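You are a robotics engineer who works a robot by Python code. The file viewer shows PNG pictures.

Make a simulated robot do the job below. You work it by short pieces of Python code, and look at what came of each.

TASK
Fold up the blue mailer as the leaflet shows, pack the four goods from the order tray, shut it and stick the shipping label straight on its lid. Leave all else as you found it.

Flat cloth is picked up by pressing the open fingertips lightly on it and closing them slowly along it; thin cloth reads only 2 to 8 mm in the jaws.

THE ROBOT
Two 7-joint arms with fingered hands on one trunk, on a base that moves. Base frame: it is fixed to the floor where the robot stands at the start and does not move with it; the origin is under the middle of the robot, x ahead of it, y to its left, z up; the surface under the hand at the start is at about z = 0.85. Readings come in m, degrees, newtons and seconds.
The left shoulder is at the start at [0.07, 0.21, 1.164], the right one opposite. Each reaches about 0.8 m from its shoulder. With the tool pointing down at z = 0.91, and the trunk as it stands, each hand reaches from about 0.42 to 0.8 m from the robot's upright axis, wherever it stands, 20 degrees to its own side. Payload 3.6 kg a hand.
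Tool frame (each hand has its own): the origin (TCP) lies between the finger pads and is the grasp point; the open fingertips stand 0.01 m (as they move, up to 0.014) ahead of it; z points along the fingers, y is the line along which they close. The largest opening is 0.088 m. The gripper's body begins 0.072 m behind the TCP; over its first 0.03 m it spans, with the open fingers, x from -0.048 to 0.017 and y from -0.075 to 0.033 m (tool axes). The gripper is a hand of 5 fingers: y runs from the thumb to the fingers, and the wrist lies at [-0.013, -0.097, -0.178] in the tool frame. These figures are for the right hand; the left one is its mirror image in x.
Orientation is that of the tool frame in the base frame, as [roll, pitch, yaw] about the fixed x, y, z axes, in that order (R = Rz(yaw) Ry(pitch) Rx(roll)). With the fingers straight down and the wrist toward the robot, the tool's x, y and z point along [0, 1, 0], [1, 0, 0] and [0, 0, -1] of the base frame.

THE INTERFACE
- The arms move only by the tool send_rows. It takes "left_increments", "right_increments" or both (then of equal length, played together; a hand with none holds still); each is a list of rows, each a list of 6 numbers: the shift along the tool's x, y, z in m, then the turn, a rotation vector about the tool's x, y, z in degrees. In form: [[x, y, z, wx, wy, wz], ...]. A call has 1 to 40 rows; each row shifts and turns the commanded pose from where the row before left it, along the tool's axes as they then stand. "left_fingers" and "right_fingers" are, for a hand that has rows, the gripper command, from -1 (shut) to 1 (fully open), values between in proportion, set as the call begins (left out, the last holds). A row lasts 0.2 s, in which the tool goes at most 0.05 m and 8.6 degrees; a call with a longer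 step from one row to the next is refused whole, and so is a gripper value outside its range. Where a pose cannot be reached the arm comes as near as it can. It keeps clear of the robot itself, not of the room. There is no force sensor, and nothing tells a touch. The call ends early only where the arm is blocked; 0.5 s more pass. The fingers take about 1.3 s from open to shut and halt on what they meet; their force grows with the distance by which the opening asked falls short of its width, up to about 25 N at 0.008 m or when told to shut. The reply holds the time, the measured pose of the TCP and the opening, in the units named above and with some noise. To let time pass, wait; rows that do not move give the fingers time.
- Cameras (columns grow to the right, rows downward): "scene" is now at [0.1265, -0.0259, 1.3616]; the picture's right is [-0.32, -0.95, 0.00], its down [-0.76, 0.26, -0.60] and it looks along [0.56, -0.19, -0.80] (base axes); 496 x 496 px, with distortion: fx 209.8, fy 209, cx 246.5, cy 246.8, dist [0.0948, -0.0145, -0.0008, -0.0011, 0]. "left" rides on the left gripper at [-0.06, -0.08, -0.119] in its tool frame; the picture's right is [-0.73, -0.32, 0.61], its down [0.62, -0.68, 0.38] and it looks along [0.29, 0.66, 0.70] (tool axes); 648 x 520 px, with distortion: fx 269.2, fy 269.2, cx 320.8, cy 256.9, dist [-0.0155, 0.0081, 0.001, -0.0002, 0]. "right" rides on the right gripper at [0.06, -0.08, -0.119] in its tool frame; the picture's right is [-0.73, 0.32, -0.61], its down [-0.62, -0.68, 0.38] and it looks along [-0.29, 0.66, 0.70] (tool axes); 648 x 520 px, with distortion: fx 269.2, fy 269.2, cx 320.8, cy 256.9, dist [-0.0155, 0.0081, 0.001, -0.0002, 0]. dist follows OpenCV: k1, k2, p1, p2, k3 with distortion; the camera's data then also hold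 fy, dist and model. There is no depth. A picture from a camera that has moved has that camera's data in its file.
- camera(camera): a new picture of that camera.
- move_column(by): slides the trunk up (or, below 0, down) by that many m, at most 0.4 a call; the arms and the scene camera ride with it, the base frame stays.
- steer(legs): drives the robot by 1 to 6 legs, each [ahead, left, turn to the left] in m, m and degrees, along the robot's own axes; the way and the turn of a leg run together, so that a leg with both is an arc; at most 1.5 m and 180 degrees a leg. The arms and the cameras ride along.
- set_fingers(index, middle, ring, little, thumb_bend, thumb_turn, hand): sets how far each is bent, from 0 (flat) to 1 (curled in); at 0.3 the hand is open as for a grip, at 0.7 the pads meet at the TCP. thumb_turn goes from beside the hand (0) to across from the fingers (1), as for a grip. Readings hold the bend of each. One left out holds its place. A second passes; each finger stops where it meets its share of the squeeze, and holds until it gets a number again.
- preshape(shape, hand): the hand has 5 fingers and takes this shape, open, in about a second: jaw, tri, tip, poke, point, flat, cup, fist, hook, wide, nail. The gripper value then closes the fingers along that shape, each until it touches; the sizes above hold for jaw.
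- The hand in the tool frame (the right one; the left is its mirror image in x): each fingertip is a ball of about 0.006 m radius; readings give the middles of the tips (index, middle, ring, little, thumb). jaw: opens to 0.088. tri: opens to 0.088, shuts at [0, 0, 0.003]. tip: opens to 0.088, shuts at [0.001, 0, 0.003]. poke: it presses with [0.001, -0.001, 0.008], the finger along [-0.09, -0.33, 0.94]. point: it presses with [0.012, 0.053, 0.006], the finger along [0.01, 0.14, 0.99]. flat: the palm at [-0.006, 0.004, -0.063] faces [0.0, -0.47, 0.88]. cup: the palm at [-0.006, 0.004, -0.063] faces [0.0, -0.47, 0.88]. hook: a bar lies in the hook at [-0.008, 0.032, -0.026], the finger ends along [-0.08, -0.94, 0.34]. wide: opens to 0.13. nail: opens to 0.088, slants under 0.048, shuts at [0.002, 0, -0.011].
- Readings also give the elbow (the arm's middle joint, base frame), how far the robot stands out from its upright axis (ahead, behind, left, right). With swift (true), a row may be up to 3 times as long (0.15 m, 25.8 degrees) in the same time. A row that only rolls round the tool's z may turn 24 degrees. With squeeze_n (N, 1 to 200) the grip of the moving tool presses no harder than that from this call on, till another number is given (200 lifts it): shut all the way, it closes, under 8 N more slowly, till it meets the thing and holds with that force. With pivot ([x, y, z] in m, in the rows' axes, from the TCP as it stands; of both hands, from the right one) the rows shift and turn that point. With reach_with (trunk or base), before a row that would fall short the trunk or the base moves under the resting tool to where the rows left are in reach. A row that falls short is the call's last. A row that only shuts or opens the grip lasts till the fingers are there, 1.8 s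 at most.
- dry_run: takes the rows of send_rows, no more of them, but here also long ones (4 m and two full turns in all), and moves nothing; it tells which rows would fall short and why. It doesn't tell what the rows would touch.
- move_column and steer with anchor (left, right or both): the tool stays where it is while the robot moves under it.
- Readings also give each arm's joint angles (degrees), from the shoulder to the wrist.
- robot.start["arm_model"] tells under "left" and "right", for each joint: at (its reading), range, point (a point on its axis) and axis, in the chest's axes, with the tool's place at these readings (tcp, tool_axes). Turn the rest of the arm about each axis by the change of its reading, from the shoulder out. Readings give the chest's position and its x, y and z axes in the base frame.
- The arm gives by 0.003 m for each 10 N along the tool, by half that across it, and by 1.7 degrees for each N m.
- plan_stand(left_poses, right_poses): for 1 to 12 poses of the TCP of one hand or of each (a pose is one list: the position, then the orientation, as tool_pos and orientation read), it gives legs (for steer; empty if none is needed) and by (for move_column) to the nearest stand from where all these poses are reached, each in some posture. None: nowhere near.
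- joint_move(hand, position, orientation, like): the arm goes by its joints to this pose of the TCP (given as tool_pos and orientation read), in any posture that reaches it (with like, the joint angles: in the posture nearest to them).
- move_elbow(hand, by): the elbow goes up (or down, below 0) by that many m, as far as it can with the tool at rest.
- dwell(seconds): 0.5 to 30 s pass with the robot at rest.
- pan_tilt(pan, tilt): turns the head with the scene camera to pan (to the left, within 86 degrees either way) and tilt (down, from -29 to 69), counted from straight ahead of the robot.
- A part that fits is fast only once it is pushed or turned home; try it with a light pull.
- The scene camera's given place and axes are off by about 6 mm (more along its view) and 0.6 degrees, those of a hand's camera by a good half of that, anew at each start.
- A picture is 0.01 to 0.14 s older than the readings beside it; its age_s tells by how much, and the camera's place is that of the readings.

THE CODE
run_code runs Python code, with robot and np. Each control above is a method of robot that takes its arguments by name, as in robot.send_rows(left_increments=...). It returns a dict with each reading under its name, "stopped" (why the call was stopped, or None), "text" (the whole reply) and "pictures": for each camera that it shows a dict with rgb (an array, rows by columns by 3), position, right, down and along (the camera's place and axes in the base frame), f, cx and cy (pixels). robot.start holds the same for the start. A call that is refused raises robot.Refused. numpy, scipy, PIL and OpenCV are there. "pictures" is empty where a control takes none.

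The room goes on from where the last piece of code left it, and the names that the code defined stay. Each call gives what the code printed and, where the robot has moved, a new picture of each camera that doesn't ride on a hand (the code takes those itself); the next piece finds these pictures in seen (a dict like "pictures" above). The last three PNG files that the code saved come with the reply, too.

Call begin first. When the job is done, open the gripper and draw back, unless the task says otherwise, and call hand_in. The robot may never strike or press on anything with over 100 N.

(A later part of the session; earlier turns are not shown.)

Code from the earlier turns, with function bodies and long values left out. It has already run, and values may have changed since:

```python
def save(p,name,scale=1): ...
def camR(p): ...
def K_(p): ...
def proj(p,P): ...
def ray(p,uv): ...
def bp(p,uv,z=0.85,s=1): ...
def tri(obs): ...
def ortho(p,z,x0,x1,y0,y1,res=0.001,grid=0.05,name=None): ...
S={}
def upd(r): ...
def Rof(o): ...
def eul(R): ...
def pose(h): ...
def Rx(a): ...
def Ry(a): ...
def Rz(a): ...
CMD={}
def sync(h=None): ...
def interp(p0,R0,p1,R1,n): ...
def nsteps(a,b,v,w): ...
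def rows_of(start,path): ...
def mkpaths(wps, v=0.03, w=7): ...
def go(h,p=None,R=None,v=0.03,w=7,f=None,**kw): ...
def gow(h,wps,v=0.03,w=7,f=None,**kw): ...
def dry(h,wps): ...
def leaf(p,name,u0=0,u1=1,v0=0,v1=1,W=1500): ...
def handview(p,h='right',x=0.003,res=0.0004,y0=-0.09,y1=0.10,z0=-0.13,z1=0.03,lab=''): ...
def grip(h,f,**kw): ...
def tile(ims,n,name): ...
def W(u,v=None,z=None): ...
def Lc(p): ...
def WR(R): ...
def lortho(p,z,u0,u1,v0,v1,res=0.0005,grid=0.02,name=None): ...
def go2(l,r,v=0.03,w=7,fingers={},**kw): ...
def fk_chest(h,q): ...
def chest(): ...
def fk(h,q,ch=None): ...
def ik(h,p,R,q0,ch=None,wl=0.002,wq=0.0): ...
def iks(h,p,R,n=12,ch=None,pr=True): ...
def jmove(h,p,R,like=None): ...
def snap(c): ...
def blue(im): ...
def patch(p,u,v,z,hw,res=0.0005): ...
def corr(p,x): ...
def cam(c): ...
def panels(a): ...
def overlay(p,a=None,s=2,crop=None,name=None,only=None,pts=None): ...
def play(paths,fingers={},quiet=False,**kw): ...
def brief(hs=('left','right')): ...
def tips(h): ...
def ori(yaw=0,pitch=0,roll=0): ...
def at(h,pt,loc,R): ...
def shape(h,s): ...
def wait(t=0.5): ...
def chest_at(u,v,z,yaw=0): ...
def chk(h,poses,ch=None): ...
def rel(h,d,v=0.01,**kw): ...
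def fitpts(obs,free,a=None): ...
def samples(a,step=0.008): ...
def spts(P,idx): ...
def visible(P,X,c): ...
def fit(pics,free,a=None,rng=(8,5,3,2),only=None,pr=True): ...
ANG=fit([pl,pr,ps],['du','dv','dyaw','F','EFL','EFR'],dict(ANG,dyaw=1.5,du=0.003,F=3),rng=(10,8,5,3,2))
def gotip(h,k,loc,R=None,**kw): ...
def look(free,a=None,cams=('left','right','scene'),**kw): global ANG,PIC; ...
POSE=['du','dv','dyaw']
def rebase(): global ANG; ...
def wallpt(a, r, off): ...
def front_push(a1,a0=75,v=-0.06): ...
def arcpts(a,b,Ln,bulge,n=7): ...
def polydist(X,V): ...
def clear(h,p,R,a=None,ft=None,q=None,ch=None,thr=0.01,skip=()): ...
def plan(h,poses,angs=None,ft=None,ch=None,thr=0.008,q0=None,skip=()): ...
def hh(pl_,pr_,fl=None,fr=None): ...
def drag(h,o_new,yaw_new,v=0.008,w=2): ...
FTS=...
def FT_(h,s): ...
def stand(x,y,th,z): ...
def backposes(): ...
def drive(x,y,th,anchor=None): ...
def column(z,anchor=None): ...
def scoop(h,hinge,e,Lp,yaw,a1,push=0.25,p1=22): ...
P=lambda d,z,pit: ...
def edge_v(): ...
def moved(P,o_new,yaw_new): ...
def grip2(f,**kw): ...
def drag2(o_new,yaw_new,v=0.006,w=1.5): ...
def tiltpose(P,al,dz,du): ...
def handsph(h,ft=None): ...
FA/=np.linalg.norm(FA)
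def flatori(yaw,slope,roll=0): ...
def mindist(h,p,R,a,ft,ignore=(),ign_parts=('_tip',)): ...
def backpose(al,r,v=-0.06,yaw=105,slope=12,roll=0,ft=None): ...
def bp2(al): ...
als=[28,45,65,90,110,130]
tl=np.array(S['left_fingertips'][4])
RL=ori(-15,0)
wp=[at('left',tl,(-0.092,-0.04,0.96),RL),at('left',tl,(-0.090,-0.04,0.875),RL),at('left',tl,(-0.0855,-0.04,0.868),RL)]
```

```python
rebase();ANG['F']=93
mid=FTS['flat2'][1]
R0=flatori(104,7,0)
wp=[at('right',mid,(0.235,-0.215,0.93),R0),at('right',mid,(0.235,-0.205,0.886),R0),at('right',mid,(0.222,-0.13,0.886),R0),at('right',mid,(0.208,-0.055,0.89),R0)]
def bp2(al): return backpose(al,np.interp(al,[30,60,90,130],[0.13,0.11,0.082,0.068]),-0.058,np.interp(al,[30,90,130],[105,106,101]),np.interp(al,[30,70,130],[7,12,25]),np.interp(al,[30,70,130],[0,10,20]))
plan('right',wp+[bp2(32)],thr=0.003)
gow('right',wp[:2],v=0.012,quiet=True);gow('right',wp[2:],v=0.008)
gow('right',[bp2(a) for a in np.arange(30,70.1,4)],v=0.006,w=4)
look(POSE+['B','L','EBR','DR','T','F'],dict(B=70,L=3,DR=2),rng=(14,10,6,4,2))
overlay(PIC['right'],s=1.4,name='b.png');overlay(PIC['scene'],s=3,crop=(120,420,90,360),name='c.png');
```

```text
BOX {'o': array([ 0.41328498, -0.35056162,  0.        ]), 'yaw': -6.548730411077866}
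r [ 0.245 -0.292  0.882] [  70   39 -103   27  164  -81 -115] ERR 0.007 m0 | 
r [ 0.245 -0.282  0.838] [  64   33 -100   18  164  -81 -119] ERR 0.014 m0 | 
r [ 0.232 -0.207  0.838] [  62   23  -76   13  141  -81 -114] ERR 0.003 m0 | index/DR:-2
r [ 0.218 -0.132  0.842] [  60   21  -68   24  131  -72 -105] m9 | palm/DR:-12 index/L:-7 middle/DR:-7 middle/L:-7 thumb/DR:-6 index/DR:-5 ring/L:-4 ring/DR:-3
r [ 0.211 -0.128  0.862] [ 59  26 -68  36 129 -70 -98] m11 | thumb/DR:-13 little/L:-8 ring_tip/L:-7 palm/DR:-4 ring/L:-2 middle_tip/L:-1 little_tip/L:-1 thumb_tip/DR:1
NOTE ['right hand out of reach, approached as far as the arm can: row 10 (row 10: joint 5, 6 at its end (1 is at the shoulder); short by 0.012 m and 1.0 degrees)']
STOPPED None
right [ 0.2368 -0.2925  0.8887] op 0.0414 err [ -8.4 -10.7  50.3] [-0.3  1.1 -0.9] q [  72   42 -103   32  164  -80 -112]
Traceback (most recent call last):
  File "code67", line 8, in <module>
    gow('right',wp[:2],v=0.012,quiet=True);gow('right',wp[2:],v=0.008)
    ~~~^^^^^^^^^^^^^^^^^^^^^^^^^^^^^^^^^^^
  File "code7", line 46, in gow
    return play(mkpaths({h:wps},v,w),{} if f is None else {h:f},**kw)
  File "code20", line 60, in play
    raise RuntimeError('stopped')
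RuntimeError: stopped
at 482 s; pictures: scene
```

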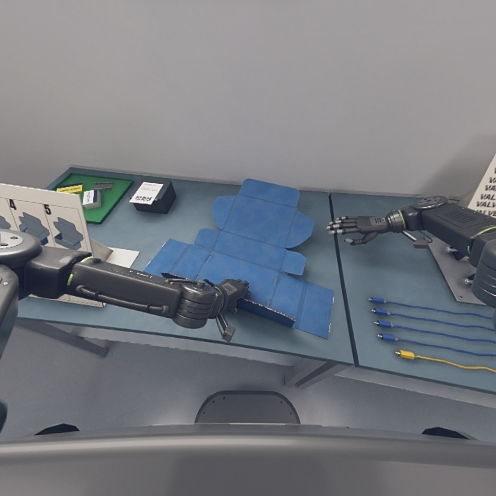

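```python
R0=flatori(88,7,0)
wp=[at('right',mid,(0.228,-0.205,0.93),R0),at('right',mid,(0.228,-0.20,0.886),R0),at('right',mid,(0.222,-0.13,0.886),flatori(92,7,0)),at('right',mid,(0.208,-0.055,0.89),flatori(100,7,0))]
plan('right',wp+[bp2(32)],thr=0.003)
r=robot.dry_run(right_increments=rows_of(CMD['right'],wp+[bp2(32),bp2(50),bp2(70)]));print(r['text'][:600])
```

```text
r [ 0.217 -0.282  0.882] [ 54  57 -71  65 142 -56 -93] m22 | 
r [ 0.217 -0.277  0.838] [ 44  49 -57  56 132 -60 -95] m21 | 
r [ 0.216 -0.207  0.838] [ 46  41 -55  54 124 -60 -91] m21 | index/DR:-6 middle/DR:1
r [ 0.213 -0.132  0.842] [ 54  28 -59  42 122 -65 -94] m16 | palm/DR:-14 middle/DR:-8 middle/L:-8 index/L:-7 thumb/DR:-6 ring/L:-5 ring/DR:-5 index/DR:-3
r [ 0.211 -0.128  0.862] [ 58  27 -64  39 126 -70 -96] m11 | thumb/DR:-13 little/L:-8 ring_tip/L:-7 palm/DR:-4 ring/L:-2 middle_tip/L:-1 little_tip/L:-1 thumb_tip/DR:0
every row is in reach
right fingertips at the last pose, as now bent (base frame): [[0.523, -0.427, 0.945], [0.541, -0.417, 0.939], [0.559, -0.423, 0.938], [0.58, -0.44, 0.94], [0.523, -0.482, 0.932]]
at 482 s; pictures: scene
```

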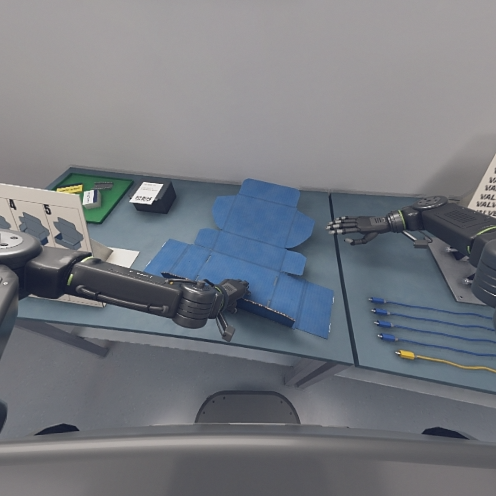

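```python
def bp2(al): return backpose(al,np.interp(al,[30,60,90,130],[0.14,0.115,0.082,0.068]),-0.058,np.interp(al,[30,60,90,130],[98,105,106,101]),np.interp(al,[30,70,130],[0,10,25]),np.interp(al,[30,50,70,130],[-18,-10,5,20]))
R0=flatori(88,6,-12)
wp=[at('right',mid,(0.228,-0.205,0.93),R0),at('right',mid,(0.228,-0.20,0.888),R0),at('right',mid,(0.226,-0.15,0.890),flatori(90,5,-14)),at('right',mid,(0.220,-0.10,0.905),flatori(94,1,-18)),bp2(31)]
plan('right',wp+[bp2(45),bp2(60),bp2(70)],[{},{},{},dict(B=25),dict(B=31),dict(B=45),dict(B=60),dict(B=70)],thr=0.003)
gow('right',wp[:2],v=0.012,quiet=True);gow('right',wp[2:],v=0.008)
gow('right',[bp2(a) for a in np.arange(34,70.1,4)],v=0.006,w=4)
look(POSE+['B','L','EBR','DR','T','F'],dict(B=70,L=3,DR=2),rng=(14,10,6,4,2))
overlay(PIC['right'],s=1.4,name='b.png');overlay(PIC['scene'],s=3,crop=(120,420,90,360),name='c.png');
```

```text
r [ 0.229 -0.281  0.881] [  49   58  -66   68  141  -50 -103] m23 | 
r [ 0.229 -0.276  0.839] [  39   50  -51   61  130  -54 -104] m27 | 
r [ 0.231 -0.225  0.839] [  38   43  -45   60  121  -54 -102] m27 | index/DR:1
r [ 0.234 -0.171  0.85 ] [  40   35  -41   57  118  -56 -107] m25 | ring/DR:-8 little/DR:-7 middle/DR:-7 index/DR:-7 middle/L:-3 palm/DR:-3 index_tip/L:-1 index_tip/DR:-1
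r [ 0.227 -0.121  0.862] [  44   30  -43   54  115  -58 -105] m23 | palm/DR:-14 middle/DR:-8 ring/L:-8 middle/L:-8 ring/DR:-7 index/L:-7 index/DR:-7 index_tip/L:-4
r [ 0.201 -0.124  0.883] [ 46  35 -49  63 115 -59 -93] m22 | palm/DR:-11 index/L:-8 index/DR:-7 index_tip/L:-4 middle/L:-1 middle/DR:1
r [ 0.168 -0.128  0.897] [ 51  39 -59  69 117 -61 -81] m20 | index/L:-4 index_tip/L:-3 index/DR:-1 palm/DR:0
r [ 0.142 -0.132  0.9  ] [ 54  42 -65  74 119 -61 -72] m20 | index_tip/L:-2 index/L:-2
right [ 0.2285 -0.1202  0.8651] op 0.0411 err [1.1 1.3 2.9] [ 0.1 -0.2  0. ] q [  52   36  -66   55  137  -50 -112]
right [ 0.1439 -0.1318  0.9012] op 0.0337 err [ 1.5 -0.2  1.3] [-0.2 -0.   0. ] q [ 64  44 -82  75 132 -54 -77]
{'du': -0.0016, 'dv': 0.0017, 'dyaw': -1.0, 'B': 70.8, 'L': -2.1, 'EBR': 15.8, 'DR': 1.0, 'T': -1.3, 'F': 86.3} n 1010 med 0.44
at 494 s; pictures: scene, b.png, c.png
```

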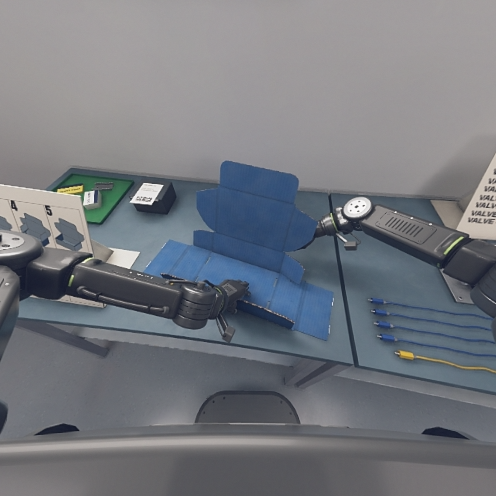

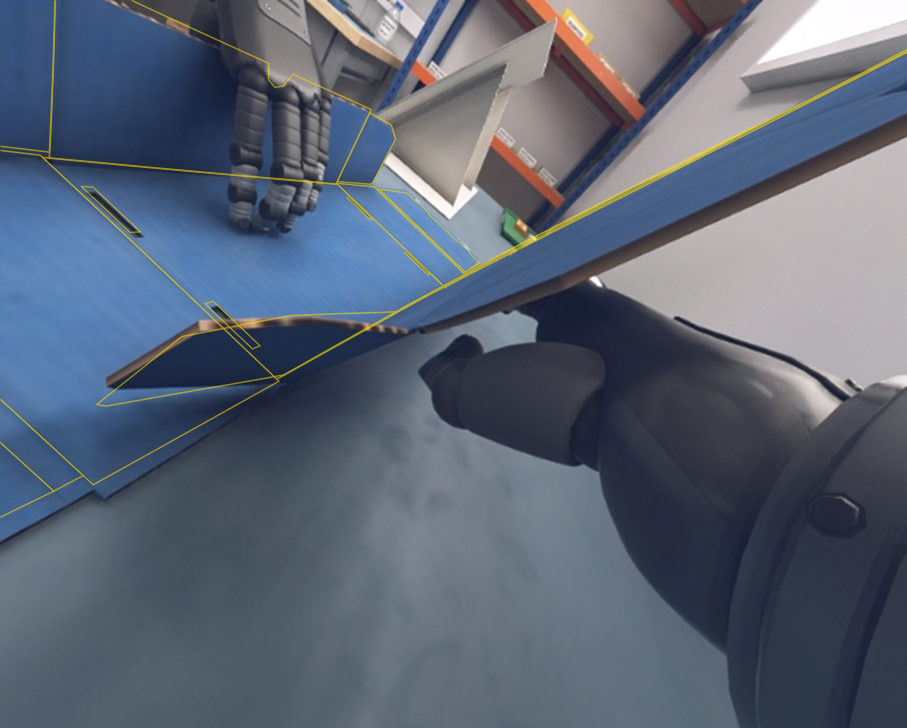

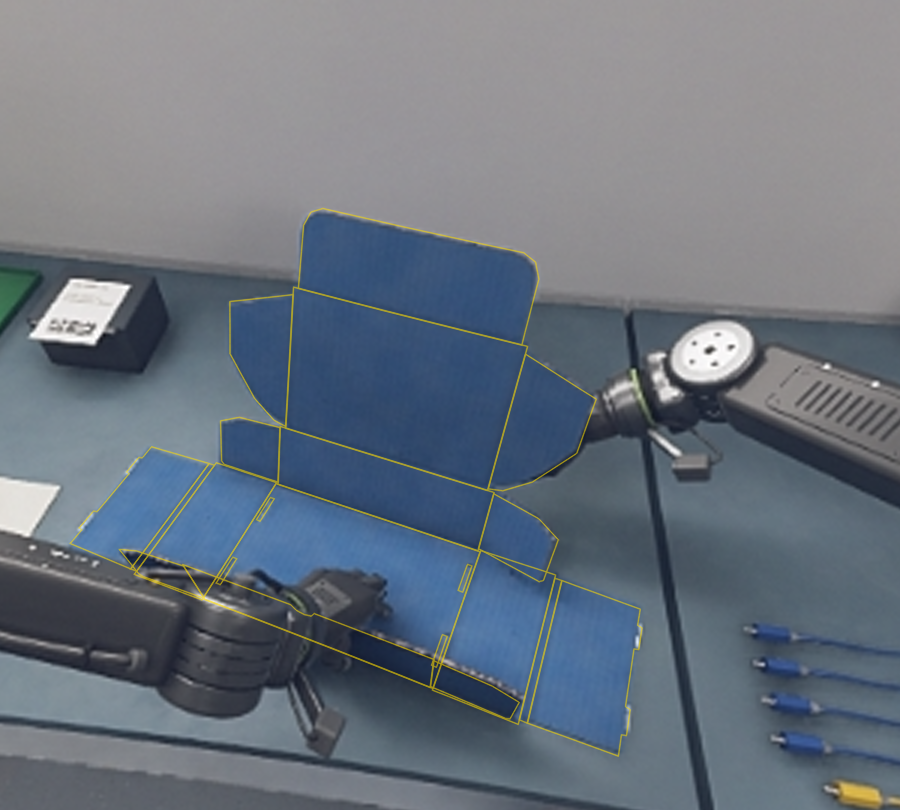

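```python
rebase()
gow('right',[bp2(a) for a in np.arange(72,108.1,4)],v=0.006,w=4)
look(POSE+['B','L','EBR','DR','T'],dict(B=108,L=0,DR=0,EBR=8),rng=(14,10,6,4,2))
overlay(PIC['right'],s=1.4,name='b.png');overlay(PIC['scene'],s=3,crop=(120,420,90,360),name='c.png');overlay(PIC['left'],s=1.4,name='a.png');print(S['right_fingertips'])
```

```text
BOX {'o': array([ 0.41186017, -0.34868184,  0.        ]), 'yaw': -7.561234456328613}
right [ 0.0752 -0.1417  0.9003] op 0.0448 err [ 2.2 -2.1  2. ] [-0.1  0.1 -0.4] q [ 70  50 -94  94 120 -45 -50]
{'du': -0.0033, 'dv': 0.0009, 'dyaw': -0.7, 'B': 98.1, 'L': 5.2, 'EBR': -3.3, 'DR': 8.3, 'T': 4.7} n 665 med 0.42
[[0.0114, 0.0859, -0.0285], [-0.0085, 0.0891, -0.0153], [-0.0266, 0.082, -0.0206], [-0.0448, 0.0642, -0.0311], [0.0133, 0.0265, -0.0234]]
at 499 s; pictures: scene, b.png, c.png, a.png
```

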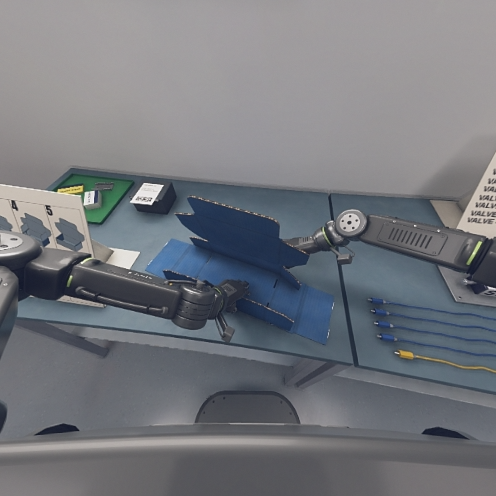

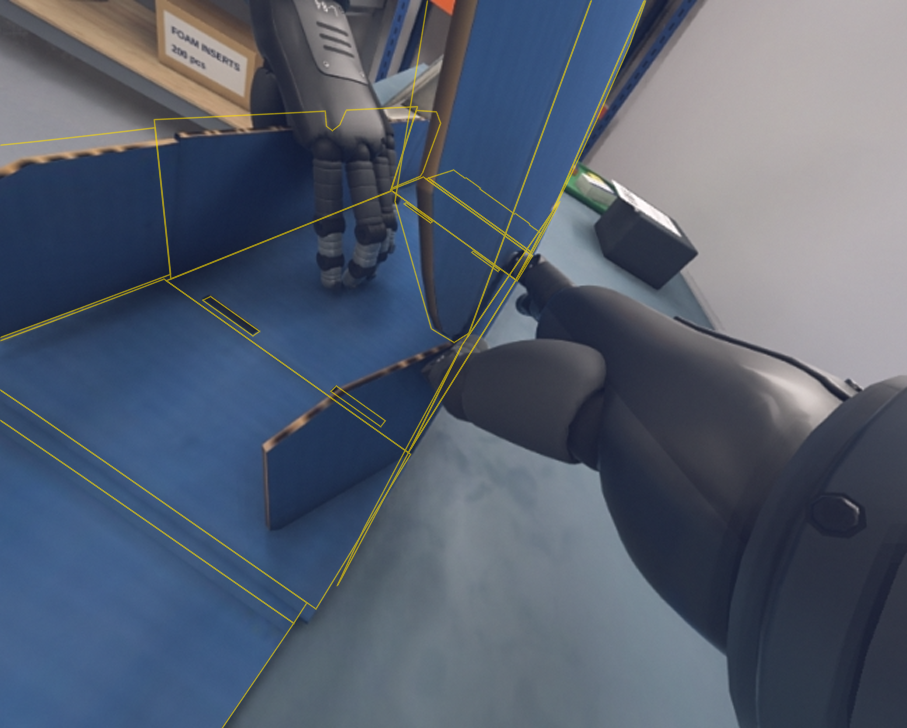

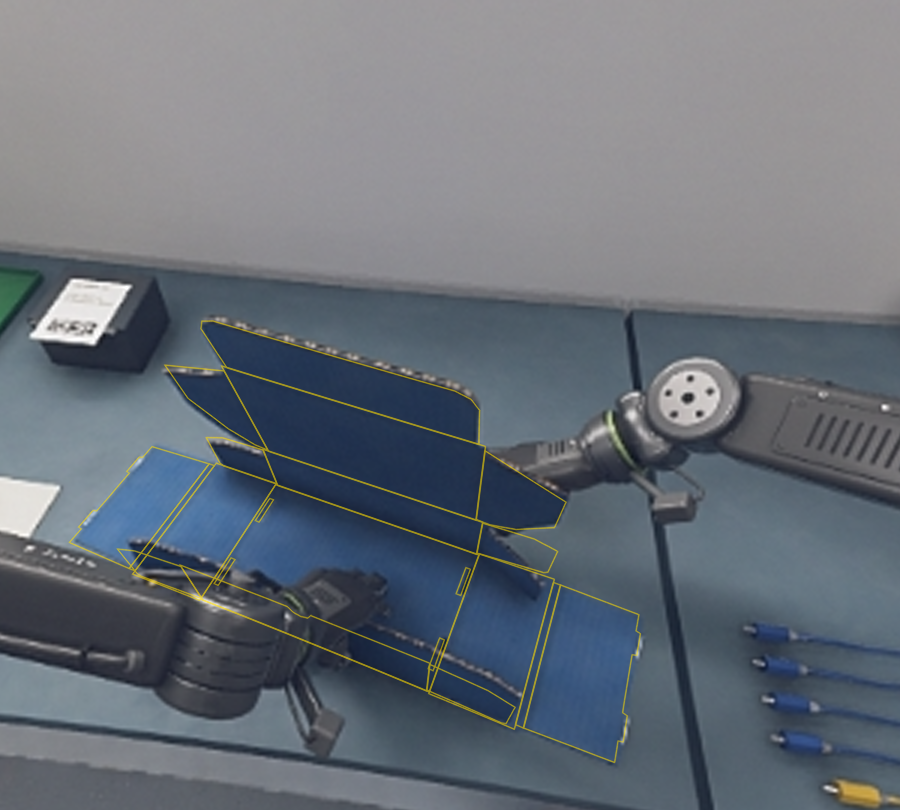

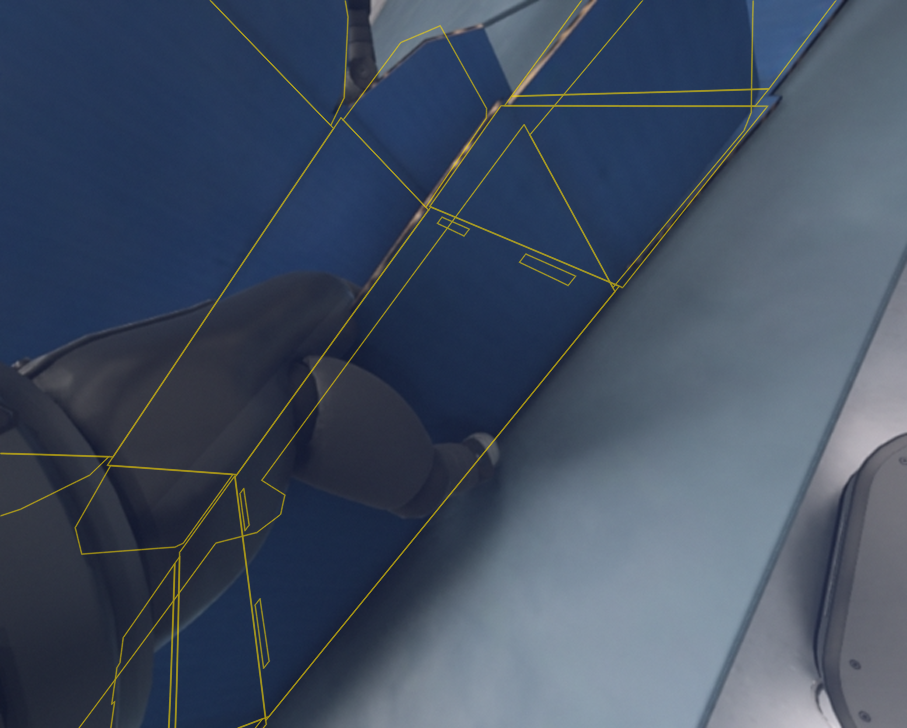

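```python
gow('right',[bp2(a) for a in np.arange(104,59,-4)],v=0.008,w=4,quiet=True)
rel('right',(0.015,0,0),quiet=True)
go('right',CMD['right'][0]-CMD['right'][1]@FA*0.05+[0,0,0.0],flatori(92,10,0),v=0.012,quiet=True)
go('right',CMD['right'][0]+WR(np.eye(3))@[0,-0.10,0.01],None,v=0.012)
look(POSE+['B','L','EBR','DR','T','F'],dict(B=66,L=0,DR=0,T=0,EBR=28,F=98),rng=(14,10,6,4,2));rebase()
overlay(PIC['right'],s=1.4,name='b.png');overlay(PIC['scene'],s=3,crop=(120,420,90,360),name='c.png');
```

```text
right [ 0.1967 -0.2771  0.9145] op 0.0414 err [ 0.6 -1.4  1.2] [ 0.1 -0.4  0.3] q [ 58  64 -75  78 138 -53 -86]
{'du': 0.0005, 'dv': -0.0027, 'dyaw': -1.2, 'B': 60.2, 'L': 2.3, 'EBR': 20.6, 'DR': 5.1, 'T': -8.5, 'F': 91.9} n 1021 med 0.34
BOX {'o': array([ 0.41203824, -0.35147729,  0.        ]), 'yaw': -8.728207523059078}
at 507 s; pictures: scene, b.png, c.png
```

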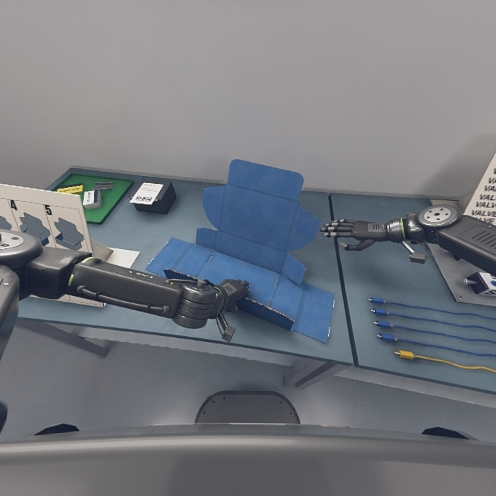

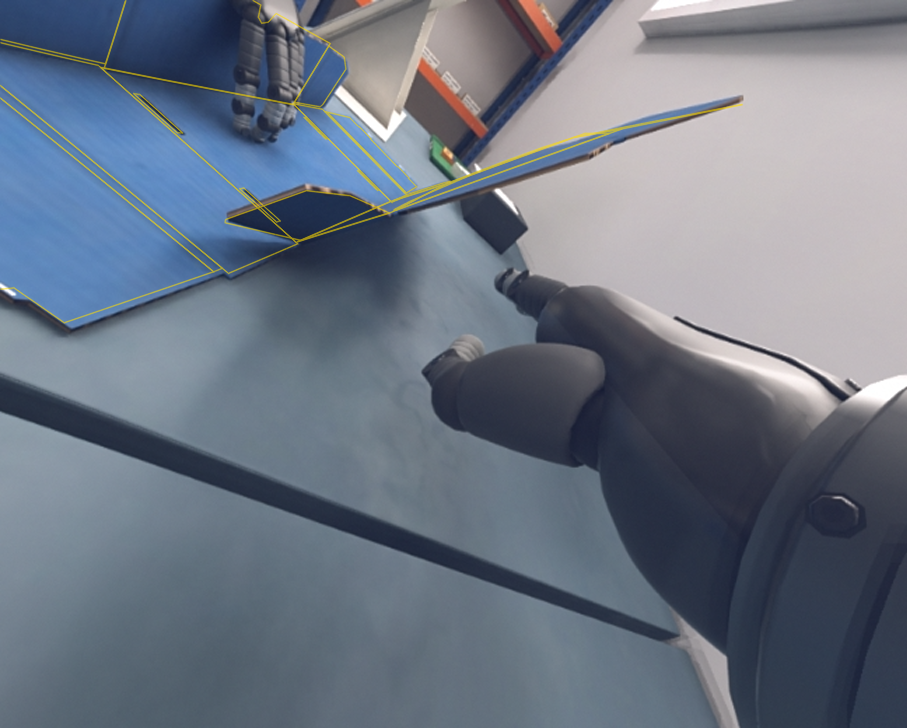

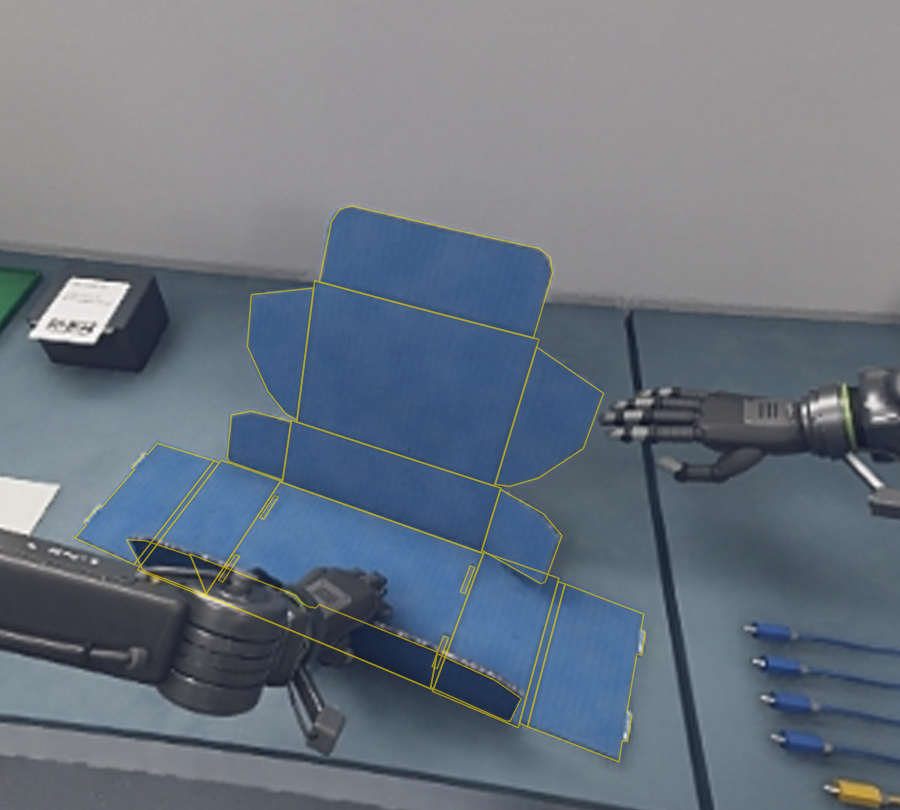

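```python
go('right',W(0.08,-0.29,1.0),ori(50,0),v=0.02,quiet=True)
shape('right','point');wait(1);print(S['right_fingertips'])
def ppt(name,a,x,y,off):
    fr=panels(dict(ANG,**a))[name][0];return fr[0]+x*fr[1]+y*fr[2]+off*fr[3]
ix=np.array(S['right_fingertips'][0]);R0=ori(30,-5)
es=[40,30,20,12,4,-4,-10]
wp=[at('right',ix,ppt('EBR',dict(EBR=e),0.058,0.024,0.0075),R0) for e in es]
wp=[(wp[0][0]+[0,0,0.09],R0)]+wp
plan('right',wp,[{}]+[dict(EBR=min(e,21)) for e in es],thr=0.005);print(hh(CMD['left'],wp[1]))
gow('right',wp[:2],v=0.015,quiet=True);gow('right',wp[2:],v=0.004)
look(POSE+['B','EBR'],dict(EBR=-4,B=58),rng=(10,6,4,2));a=overlay(PIC['right'],s=1.2)
gow('right',wp[::-1][1:-1],v=0.006,quiet=True)
look(POSE+['B','EBR'],dict(EBR=7,B=59),rng=(14,10,6,4,2));b=overlay(PIC['right'],s=1.2);tile([a,b],2,'a.png')
```

```text
[[0.0111, 0.0531, 0.0003], [-0.008, -0.0066, -0.0477], [-0.0201, -0.0078, -0.0531], [-0.0309, -0.0076, -0.0562], [0.0155, 0.0261, -0.0223]]
r [ 0.011 -0.193  0.988] [  97   56 -112  144   46  -74   89] m0 | 
r [ 0.011 -0.193  0.898] [  82   53 -117  136   28  -70   93] m8 | 
r [ 0.017 -0.2    0.894] [  80   56 -114  135   27  -69   90] m9 | 
r [ 0.025 -0.205  0.89 ] [  77   57 -112  134   27  -68   87] m10 | index_tip/EBR:0 index/EBR:4
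r [ 0.031 -0.209  0.886] [  75   58 -109  133   27  -67   85] m11 | index_tip/EBR:0 index/EBR:5
r [ 0.038 -0.211  0.882] [  72   59 -107  132   27  -66   83] m12 | index_tip/EBR:0 index/EBR:5
r [ 0.045 -0.212  0.878] [  71   59 -105  130   28  -65   81] m14 | index_tip/EBR:0
r [ 0.051 -0.212  0.875] [  69   59 -104  129   28  -64   80] m15 | index_tip/EBR:0
('camera', 'camera', np.float64(0.106))
right [ 0.0515 -0.2124  0.8764] op 0.0806 err [ 1.  -0.4  1. ] [-0.3 -0.1  0.1] q [  77   58 -113  129   27  -62   85]
{'du': 0.0005, 'dv': -0.0011, 'dyaw': 0.1, 'B': 56.6, 'EBR': -7.0} n 819 med 0.30
{'du': 0.0007, 'dv': -0.0007, 'dyaw': 0.3, 'B': 56.7, 'EBR': 3.4} n 861 med 0.32
at 521 s; pictures: scene, a.png
```

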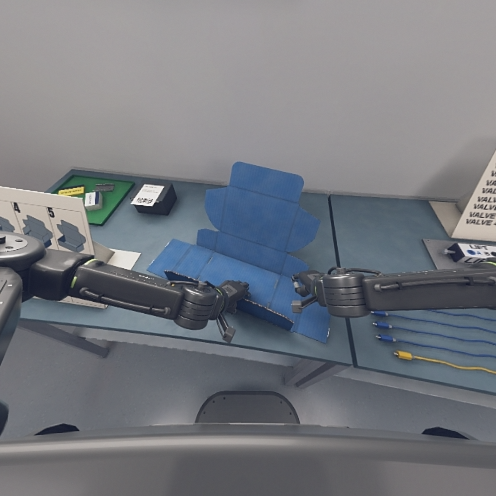

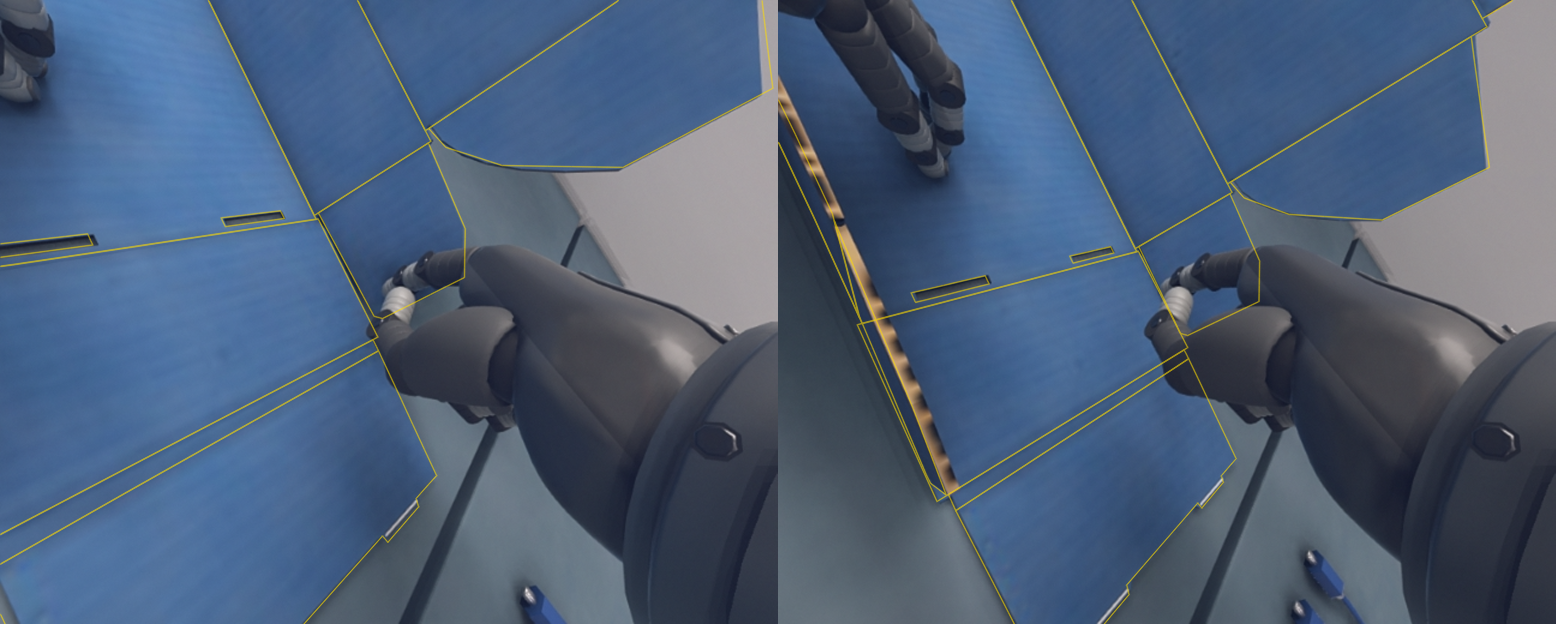

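```python
rebase()
rel('right',(-0.005,-0.04,0.08),v=0.015,quiet=True)
for nm in ['flat','flat2','point']:
  for al in [60,90,110,130]:
    out=[]
    for yaw in [100,110,120]:
      for slope in ([5,15,25,35] if nm!='point' else [-30,-15,0,15]):
        for roll in [-30,-10,10,30,50]:
            ft=np.array(FTS[nm]);f3=ft.copy()
            if nm=='point': f3[1]=f3[2]=f3[0]
            P_=backpose(al,0.075,-0.058,yaw,slope,roll,f3)
            c=mindist('right',*P_,dict(B=al,L=0,EBR=0,DR=0),ft,ign_parts=('index_tip','middle_tip','ring_tip','index'));out.append((round(float(c[0])*1000),yaw,slope,roll,c[1]))
    print(nm,al,[sorted([o for o in out if o[1]==yaw],reverse=True)[0] for yaw in [100,110,120]])
```

```text
BOX {'o': array([ 0.41261714, -0.35227378,  0.        ]), 'yaw': -8.46744178186901}
NOTE ['right hand out of reach, approached as far as the arm can: row 4 (row 4: joint 4 at its end (1 is at the shoulder); short by 0.008 m and 0.0 degrees)']
STOPPED None
right [ 0.0073 -0.2169  0.9464] op 0.0 err [  3.   15.6 -31.7] [-0.4 -0.1  0.1] q [  86   62 -111  144   35  -73   86]
Traceback (most recent call last):
  File "code73", line 3, in <module>
    rel('right',(-0.005,-0.04,0.08),v=0.015,quiet=True)
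    ~~~^^^^^^^^^^^^^^^^^^^^^^^^^^^^^^^^^^^^^^^^^^^^^^^^
  File "code23", line 2, in rel
    def rel(h,d,v=0.01,**kw): return go(h,CMD[h][0]+Rz(BOX['yaw'])@np.array(d,float),None,v=v,**kw)
                                     ~~^^^^^^^^^^^^^^^^^^^^^^^^^^^^^^^^^^^^^^^^^^^^^^^^^^^^^^^^^^^^
  File "code7", line 44, in go
    return play(mkpaths({h:[(p,R)]},v,w),{} if f is None else {h:f},**kw)
  File "code20", line 60, in play
    raise RuntimeError('stopped')
RuntimeError: stopped
at 523 s; pictures: scene
```

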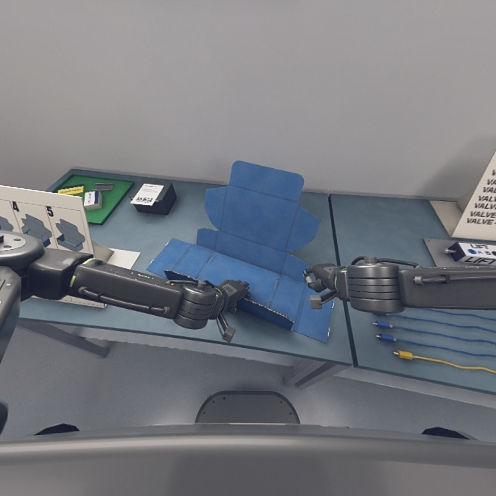

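```python
_play=play
def play(paths,fingers={},quiet=False,nocheck=False,**kw):
    if not nocheck:
        n=len(next(iter(paths.values())));idx=sorted(set(np.linspace(0,n-1,min(n,20)).round().astype(int)))
        r=robot.dry_run(**{h+'_increments':rows_of(CMD[h],[pa[i] for i in idx]) for h,pa in paths.items()})
        if not r['text'].startswith('every row is in reach'): print('DRY:',r['text'][:700]);raise RuntimeError('dry run failed')
    return _play(paths,fingers,quiet,**kw)
go('right',W(0.07,-0.29,0.97),ori(60,0),v=0.015)
for nm in ['flat','flat2','point']:
  for al in [60,90,110,130]:
    out=[]
    for yaw in [100,110,120]:
      for slope in ([5,15,25,35] if nm!='point' else [-30,-15,0,15]):
        for roll in [-30,-10,10,30,50]:
            ft=np.array(FTS[nm]);f3=ft.copy()
            if nm=='point': f3[1]=f3[2]=f3[0]
            P_=backpose(al,0.075,-0.058,yaw,slope,roll,f3)
            c=mindist('right',*P_,dict(B=al,L=0,EBR=0,DR=0),ft,ign_parts=('index_tip','middle_tip','ring_tip','index'));out.append((round(float(c[0])*1000),yaw,slope,roll,c[1]))
    print(nm,al,[sorted([o for o in out if o[1]==yaw],reverse=True)[0] for yaw in [100,110,120]])
```

```text
right [ 0.0704 -0.2897  0.968 ] op 0.0 err [ 0.4  0.3 -2. ] [ 0.5 -0.2  0.1] q [  93   87 -112  132   69  -39   14]
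flat 60 [(-1, 100, 5, 30, 'thumb/DR'), (-1, 110, 5, -30, 'thumb_tip/B'), (3, 120, 5, -30, 'middle/L')]
flat 90 [(-3, 100, 5, 10, 'thumb/DR'), (-1, 110, 5, 50, 'thumb_tip/L'), (6, 120, 5, 50, 'thumb_tip/L')]
flat 110 [(3, 100, 35, 50, 'thumb_tip/L'), (7, 110, 35, 50, 'thumb_tip/L'), (13, 120, 15, 50, 'middle/B')]
flat 130 [(9, 100, 35, 50, 'middle/B'), (13, 110, 35, 30, 'thumb_tip/L'), (13, 120, 35, 30, 'middle/B')]
flat2 60 [(1, 100, 5, 10, 'palm/DR'), (13, 110, 5, 10, 'palm/DR'), (17, 120, 5, 30, 'thumb_tip/EBR')]
flat2 90 [(9, 100, 15, -10, 'palm/DR'), (17, 110, 5, -10, 'middle/L'), (18, 120, 25, 10, 'middle/L')]
flat2 110 [(16, 100, 35, -30, 'middle/L'), (18, 110, 35, -10, 'middle/L'), (18, 120, 35, 10, 'middle/L')]
flat2 130 [(18, 100, 35, -30, 'middle/L'), (18, 110, 35, -10, 'middle/L'), (18, 120, 25, -10, 'middle/L')]
point 60 [(7, 100, -15, 30, 'thumb_tip/L'), (12, 110, -15, 30, 'thumb_tip/L'), (16, 120, -15, 30, 'wrist/table')]
point 90 [(7, 100, 15, 50, 'thumb/DR'), (15, 110, 0, 50, 'thumb/L'), (21, 120, 0, 50, 'thumb_tip/L')]
point 110 [(13, 100, 15, 50, 'thumb/L'), (20, 110, 15, 50, 'thumb/L'), (24, 120, 15, 50, 'thumb_tip/L')]
point 130 [(17, 100, 15, 50, 'thumb/L'), (22, 110, 15, 50, 'thumb_tip/L'), (26, 120, 15, 50, 'thumb_tip/B')]
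at 526 s; pictures: scene
```

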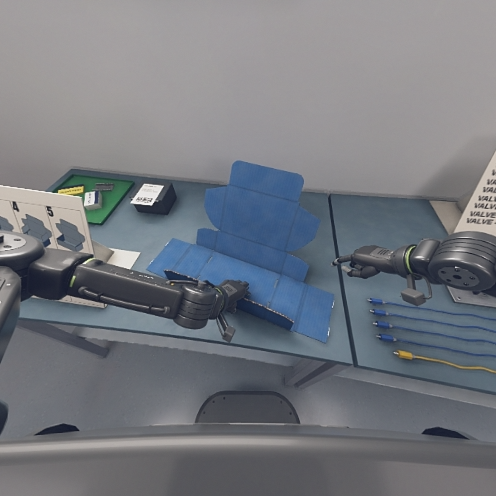

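```python
for i in range(2): upd(robot.set_fingers(hand='right',index=0.0,middle=0.0,ring=0.0,little=0.0))
print(S['right_fingertips']);FTS['flat2']=S['right_fingertips'];mid=FTS['flat2'][1]
def bp2(al): return backpose(al,np.interp(al,[55,75,100,140],[0.095,0.08,0.068,0.066]),-0.055,np.interp(al,[55,90,140],[107,110,106]),np.interp(al,[55,90,110,140],[6,12,28,33]),np.interp(al,[55,90,140],[0,-10,-12]))
P50=bp2(48)
wp=[at('right',mid,(0.16,-0.22,0.95),flatori(85,10,0)),at('right',mid,(0.185,-0.20,0.915),flatori(92,8,0)),at('right',mid,(0.175,-0.12,0.91),flatori(100,7,0)),P50]
als=[60,75,90,110,130,140]
plan('right',wp+[bp2(a) for a in als],[{}]*4+[dict(B=a) for a in als],thr=0.005)
gow('right',wp,v=0.012,quiet=True)
gow('right',[bp2(a) for a in np.arange(52,120.1,4)],v=0.006,w=4)
look(POSE+['B','L','EBR','DR','T','F'],dict(B=113,L=0,DR=0,EBR=3,T=0,F=100),rng=(14,10,6,4,2))
overlay(PIC['right'],s=1.4,name='b.png');overlay(PIC['scene'],s=3,crop=(120,420,90,360),name='c.png');print(S['right_fingertips'])
```

```text
[[0.0097, 0.0811, -0.0195], [-0.0089, 0.0604, -0.005], [-0.0252, 0.054, -0.0093], [-0.0399, 0.0403, -0.0183], [0.0154, 0.025, -0.0224]]
r [ 0.146 -0.275  0.927] [ 50  74 -72  99 133 -37 -74] m31 | 
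r [ 0.178 -0.255  0.89 ] [ 42  60 -58  80 130 -51 -83] m30 | 
r [ 0.176 -0.175  0.884] [ 46  47 -58  72 123 -57 -82] m24 | 
r [ 0.175 -0.113  0.869] [ 51  34 -61  58 122 -63 -88] m18 | 
r [ 0.161 -0.113  0.882] [ 51  38 -62  67 120 -59 -84] m22 | index/L:1 index_tip/L:1
r [ 0.143 -0.113  0.889] [ 50  42 -63  77 115 -55 -81] m26 | index_tip/L:1 index/L:2 index_tip/B:5
r [ 0.127 -0.113  0.893] [ 49  44 -64  85 110 -52 -78] m29 | index_tip/L:0 index_tip/B:1 index/L:3
r [ 0.101 -0.119  0.909] [ 60  47 -75  99  90 -53 -52] m28 | index_tip/L:0 index_tip/B:0
r [ 0.074 -0.12   0.904] [ 62  48 -81 106  82 -52 -41] m29 | index_tip/L:0 index_tip/B:1
r [ 0.063 -0.121  0.898] [ 64  48 -84 108  78 -51 -35] m30 | index_tip/L:0 index_tip/B:1
right [ 0.0882 -0.1196  0.909 ] op 0.0481 err [ 0.8 -0.   1. ] [ 0.7  0.2 -0.1] q [  85   47 -109  103  100  -35  -48]
{'du': -0.001, 'dv': 0.0008, 'dyaw': -0.3, 'B': 113.3, 'L': -0.2, 'EBR': 4.9, 'DR': 3.3, 'T': 6.2, 'F': 90.9} n 731 med 0.44
[[0.0026, 0.0866, -0.0294], [-0.0083, 0.0886, -0.0163], [-0.0265, 0.0829, -0.0201], [-0.045, 0.0631, -0.0309], [0.0154, 0.025, -0.0224]]
at 540 s; pictures: scene, b.png, c.png
```

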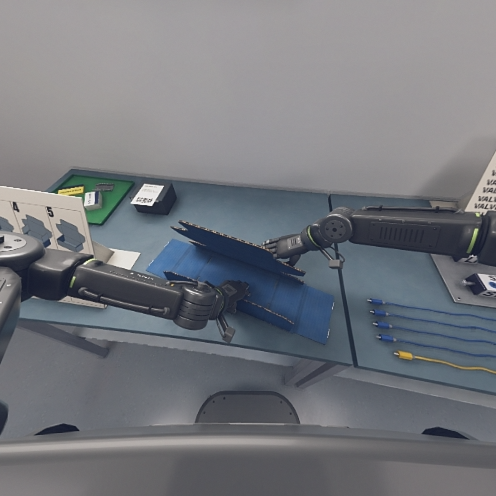

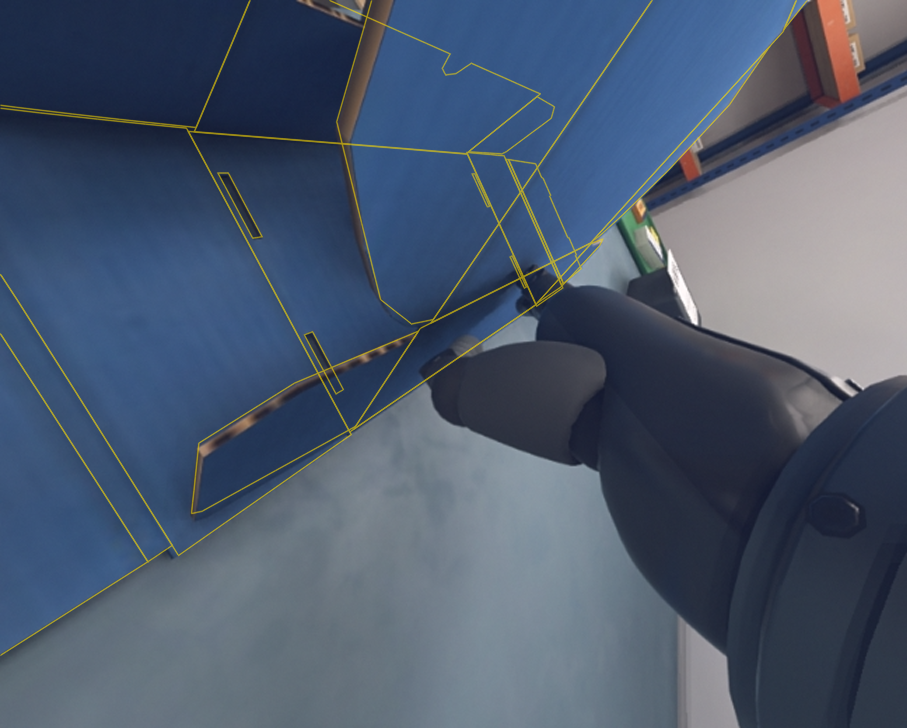

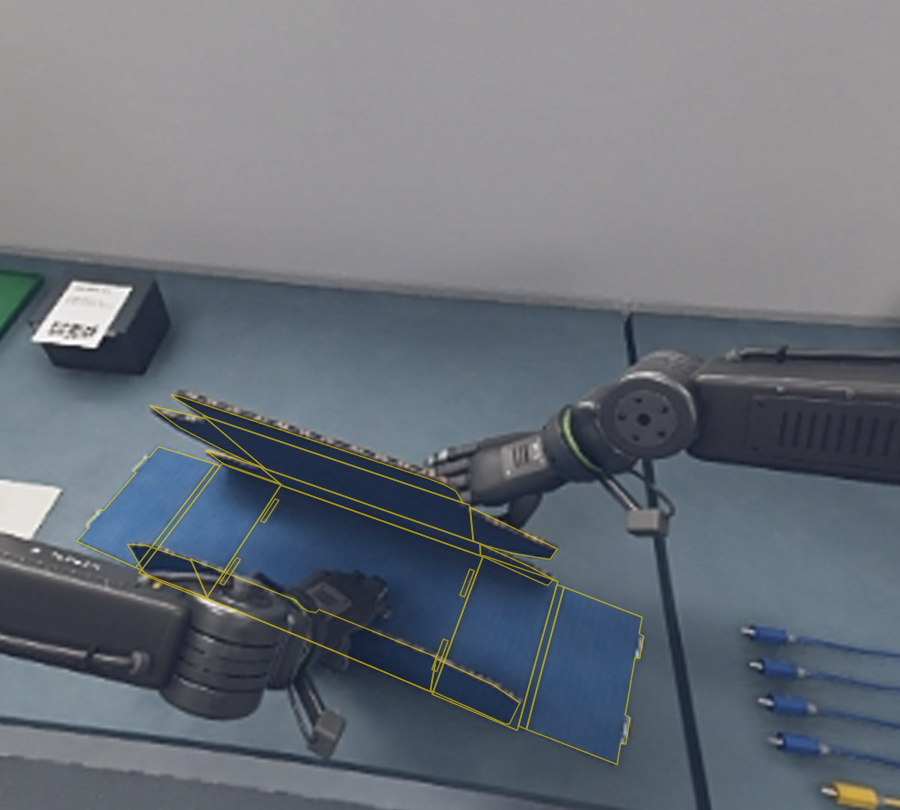

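```python
FTS['flat2']=[[0.0097,0.0811,-0.0195],[-0.0089,0.0604,-0.005],[-0.0252,0.054,-0.0093],[-0.0399,0.0403,-0.0183],[0.0154,0.025,-0.0224]]
gow('right',[bp2(a) for a in np.arange(122,136.1,2)],v=0.004,w=4)
look(POSE+['B','L','T'],dict(B=128),rng=(12,8,4,2))
overlay(PIC['right'],s=1.4,name='b.png');overlay(PIC['scene'],s=3,crop=(120,420,90,360),name='c.png');print(S['right_fingertips'])
```

```text
right [ 0.0674 -0.119   0.9009] op 0.0453 err [0.1 1.4 0.1] [ 0.5  0.2 -0.4] q [  86   46 -112  108   89  -34  -34]
{'du': -0.0029, 'dv': 0.0004, 'dyaw': -0.6, 'B': 125.3, 'L': 8.3, 'T': 135.9} n 616 med 0.39
[[0.007, 0.0852, -0.0262], [-0.0088, 0.0881, -0.0168], [-0.0265, 0.0829, -0.0201], [-0.045, 0.0631, -0.0309], [0.0154, 0.025, -0.0224]]
at 543 s; pictures: scene, b.png, c.png
```

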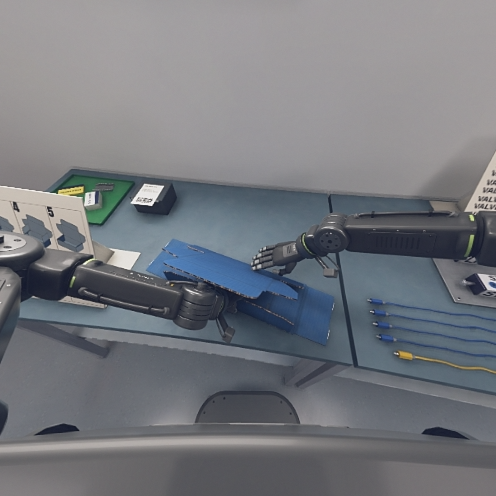

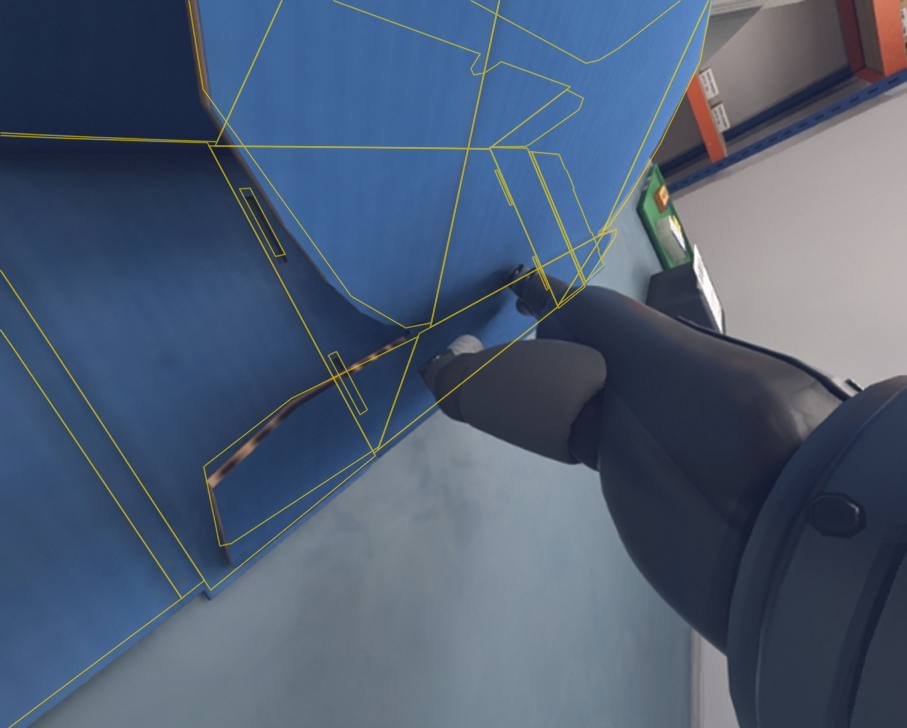

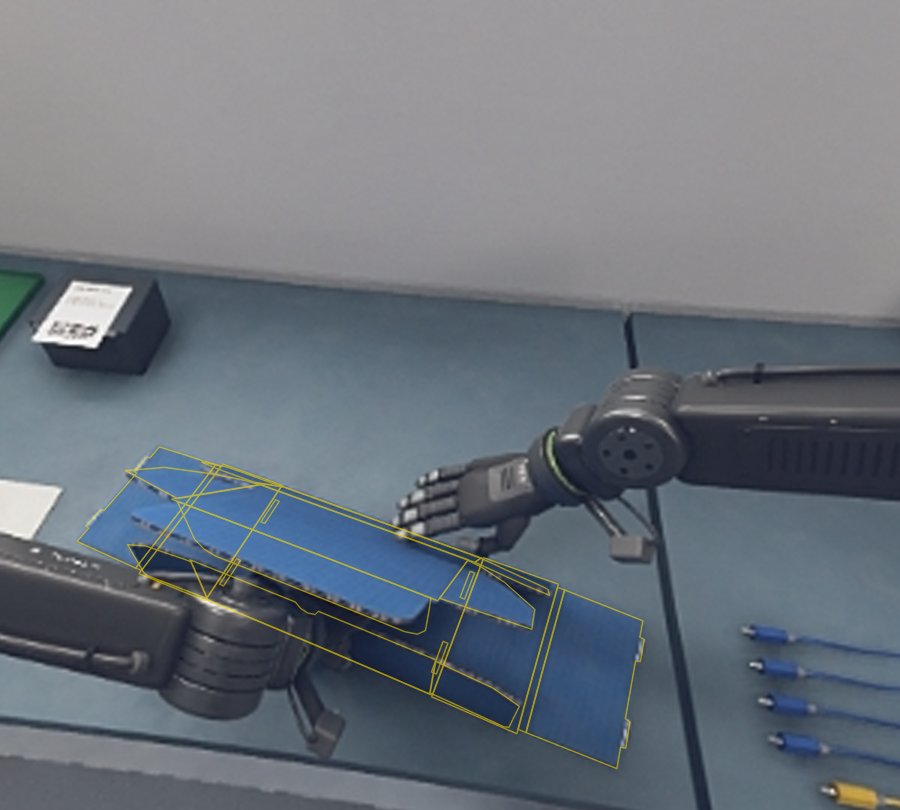

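```python
ANG['T']=0
gow('right',[bp2(a) for a in np.arange(132,73,-4)],v=0.008,w=4,quiet=True)
look(POSE+['B','L','EBR','EBL'],dict(B=84,L=2,T=0,DR=0,EBR=3,EBL=0),rng=(14,10,6,4,2))
overlay(PIC['right'],s=1.4,name='b.png');overlay(PIC['scene'],s=3,crop=(120,420,90,360),name='c.png');
```

```text
{'du': -0.0017, 'dv': 0.0003, 'dyaw': -0.6, 'B': 94.0, 'L': -16.9, 'EBR': 0.8, 'EBL': -1.9} n 692 med 0.54
at 547 s; pictures: scene, b.png, c.png
```

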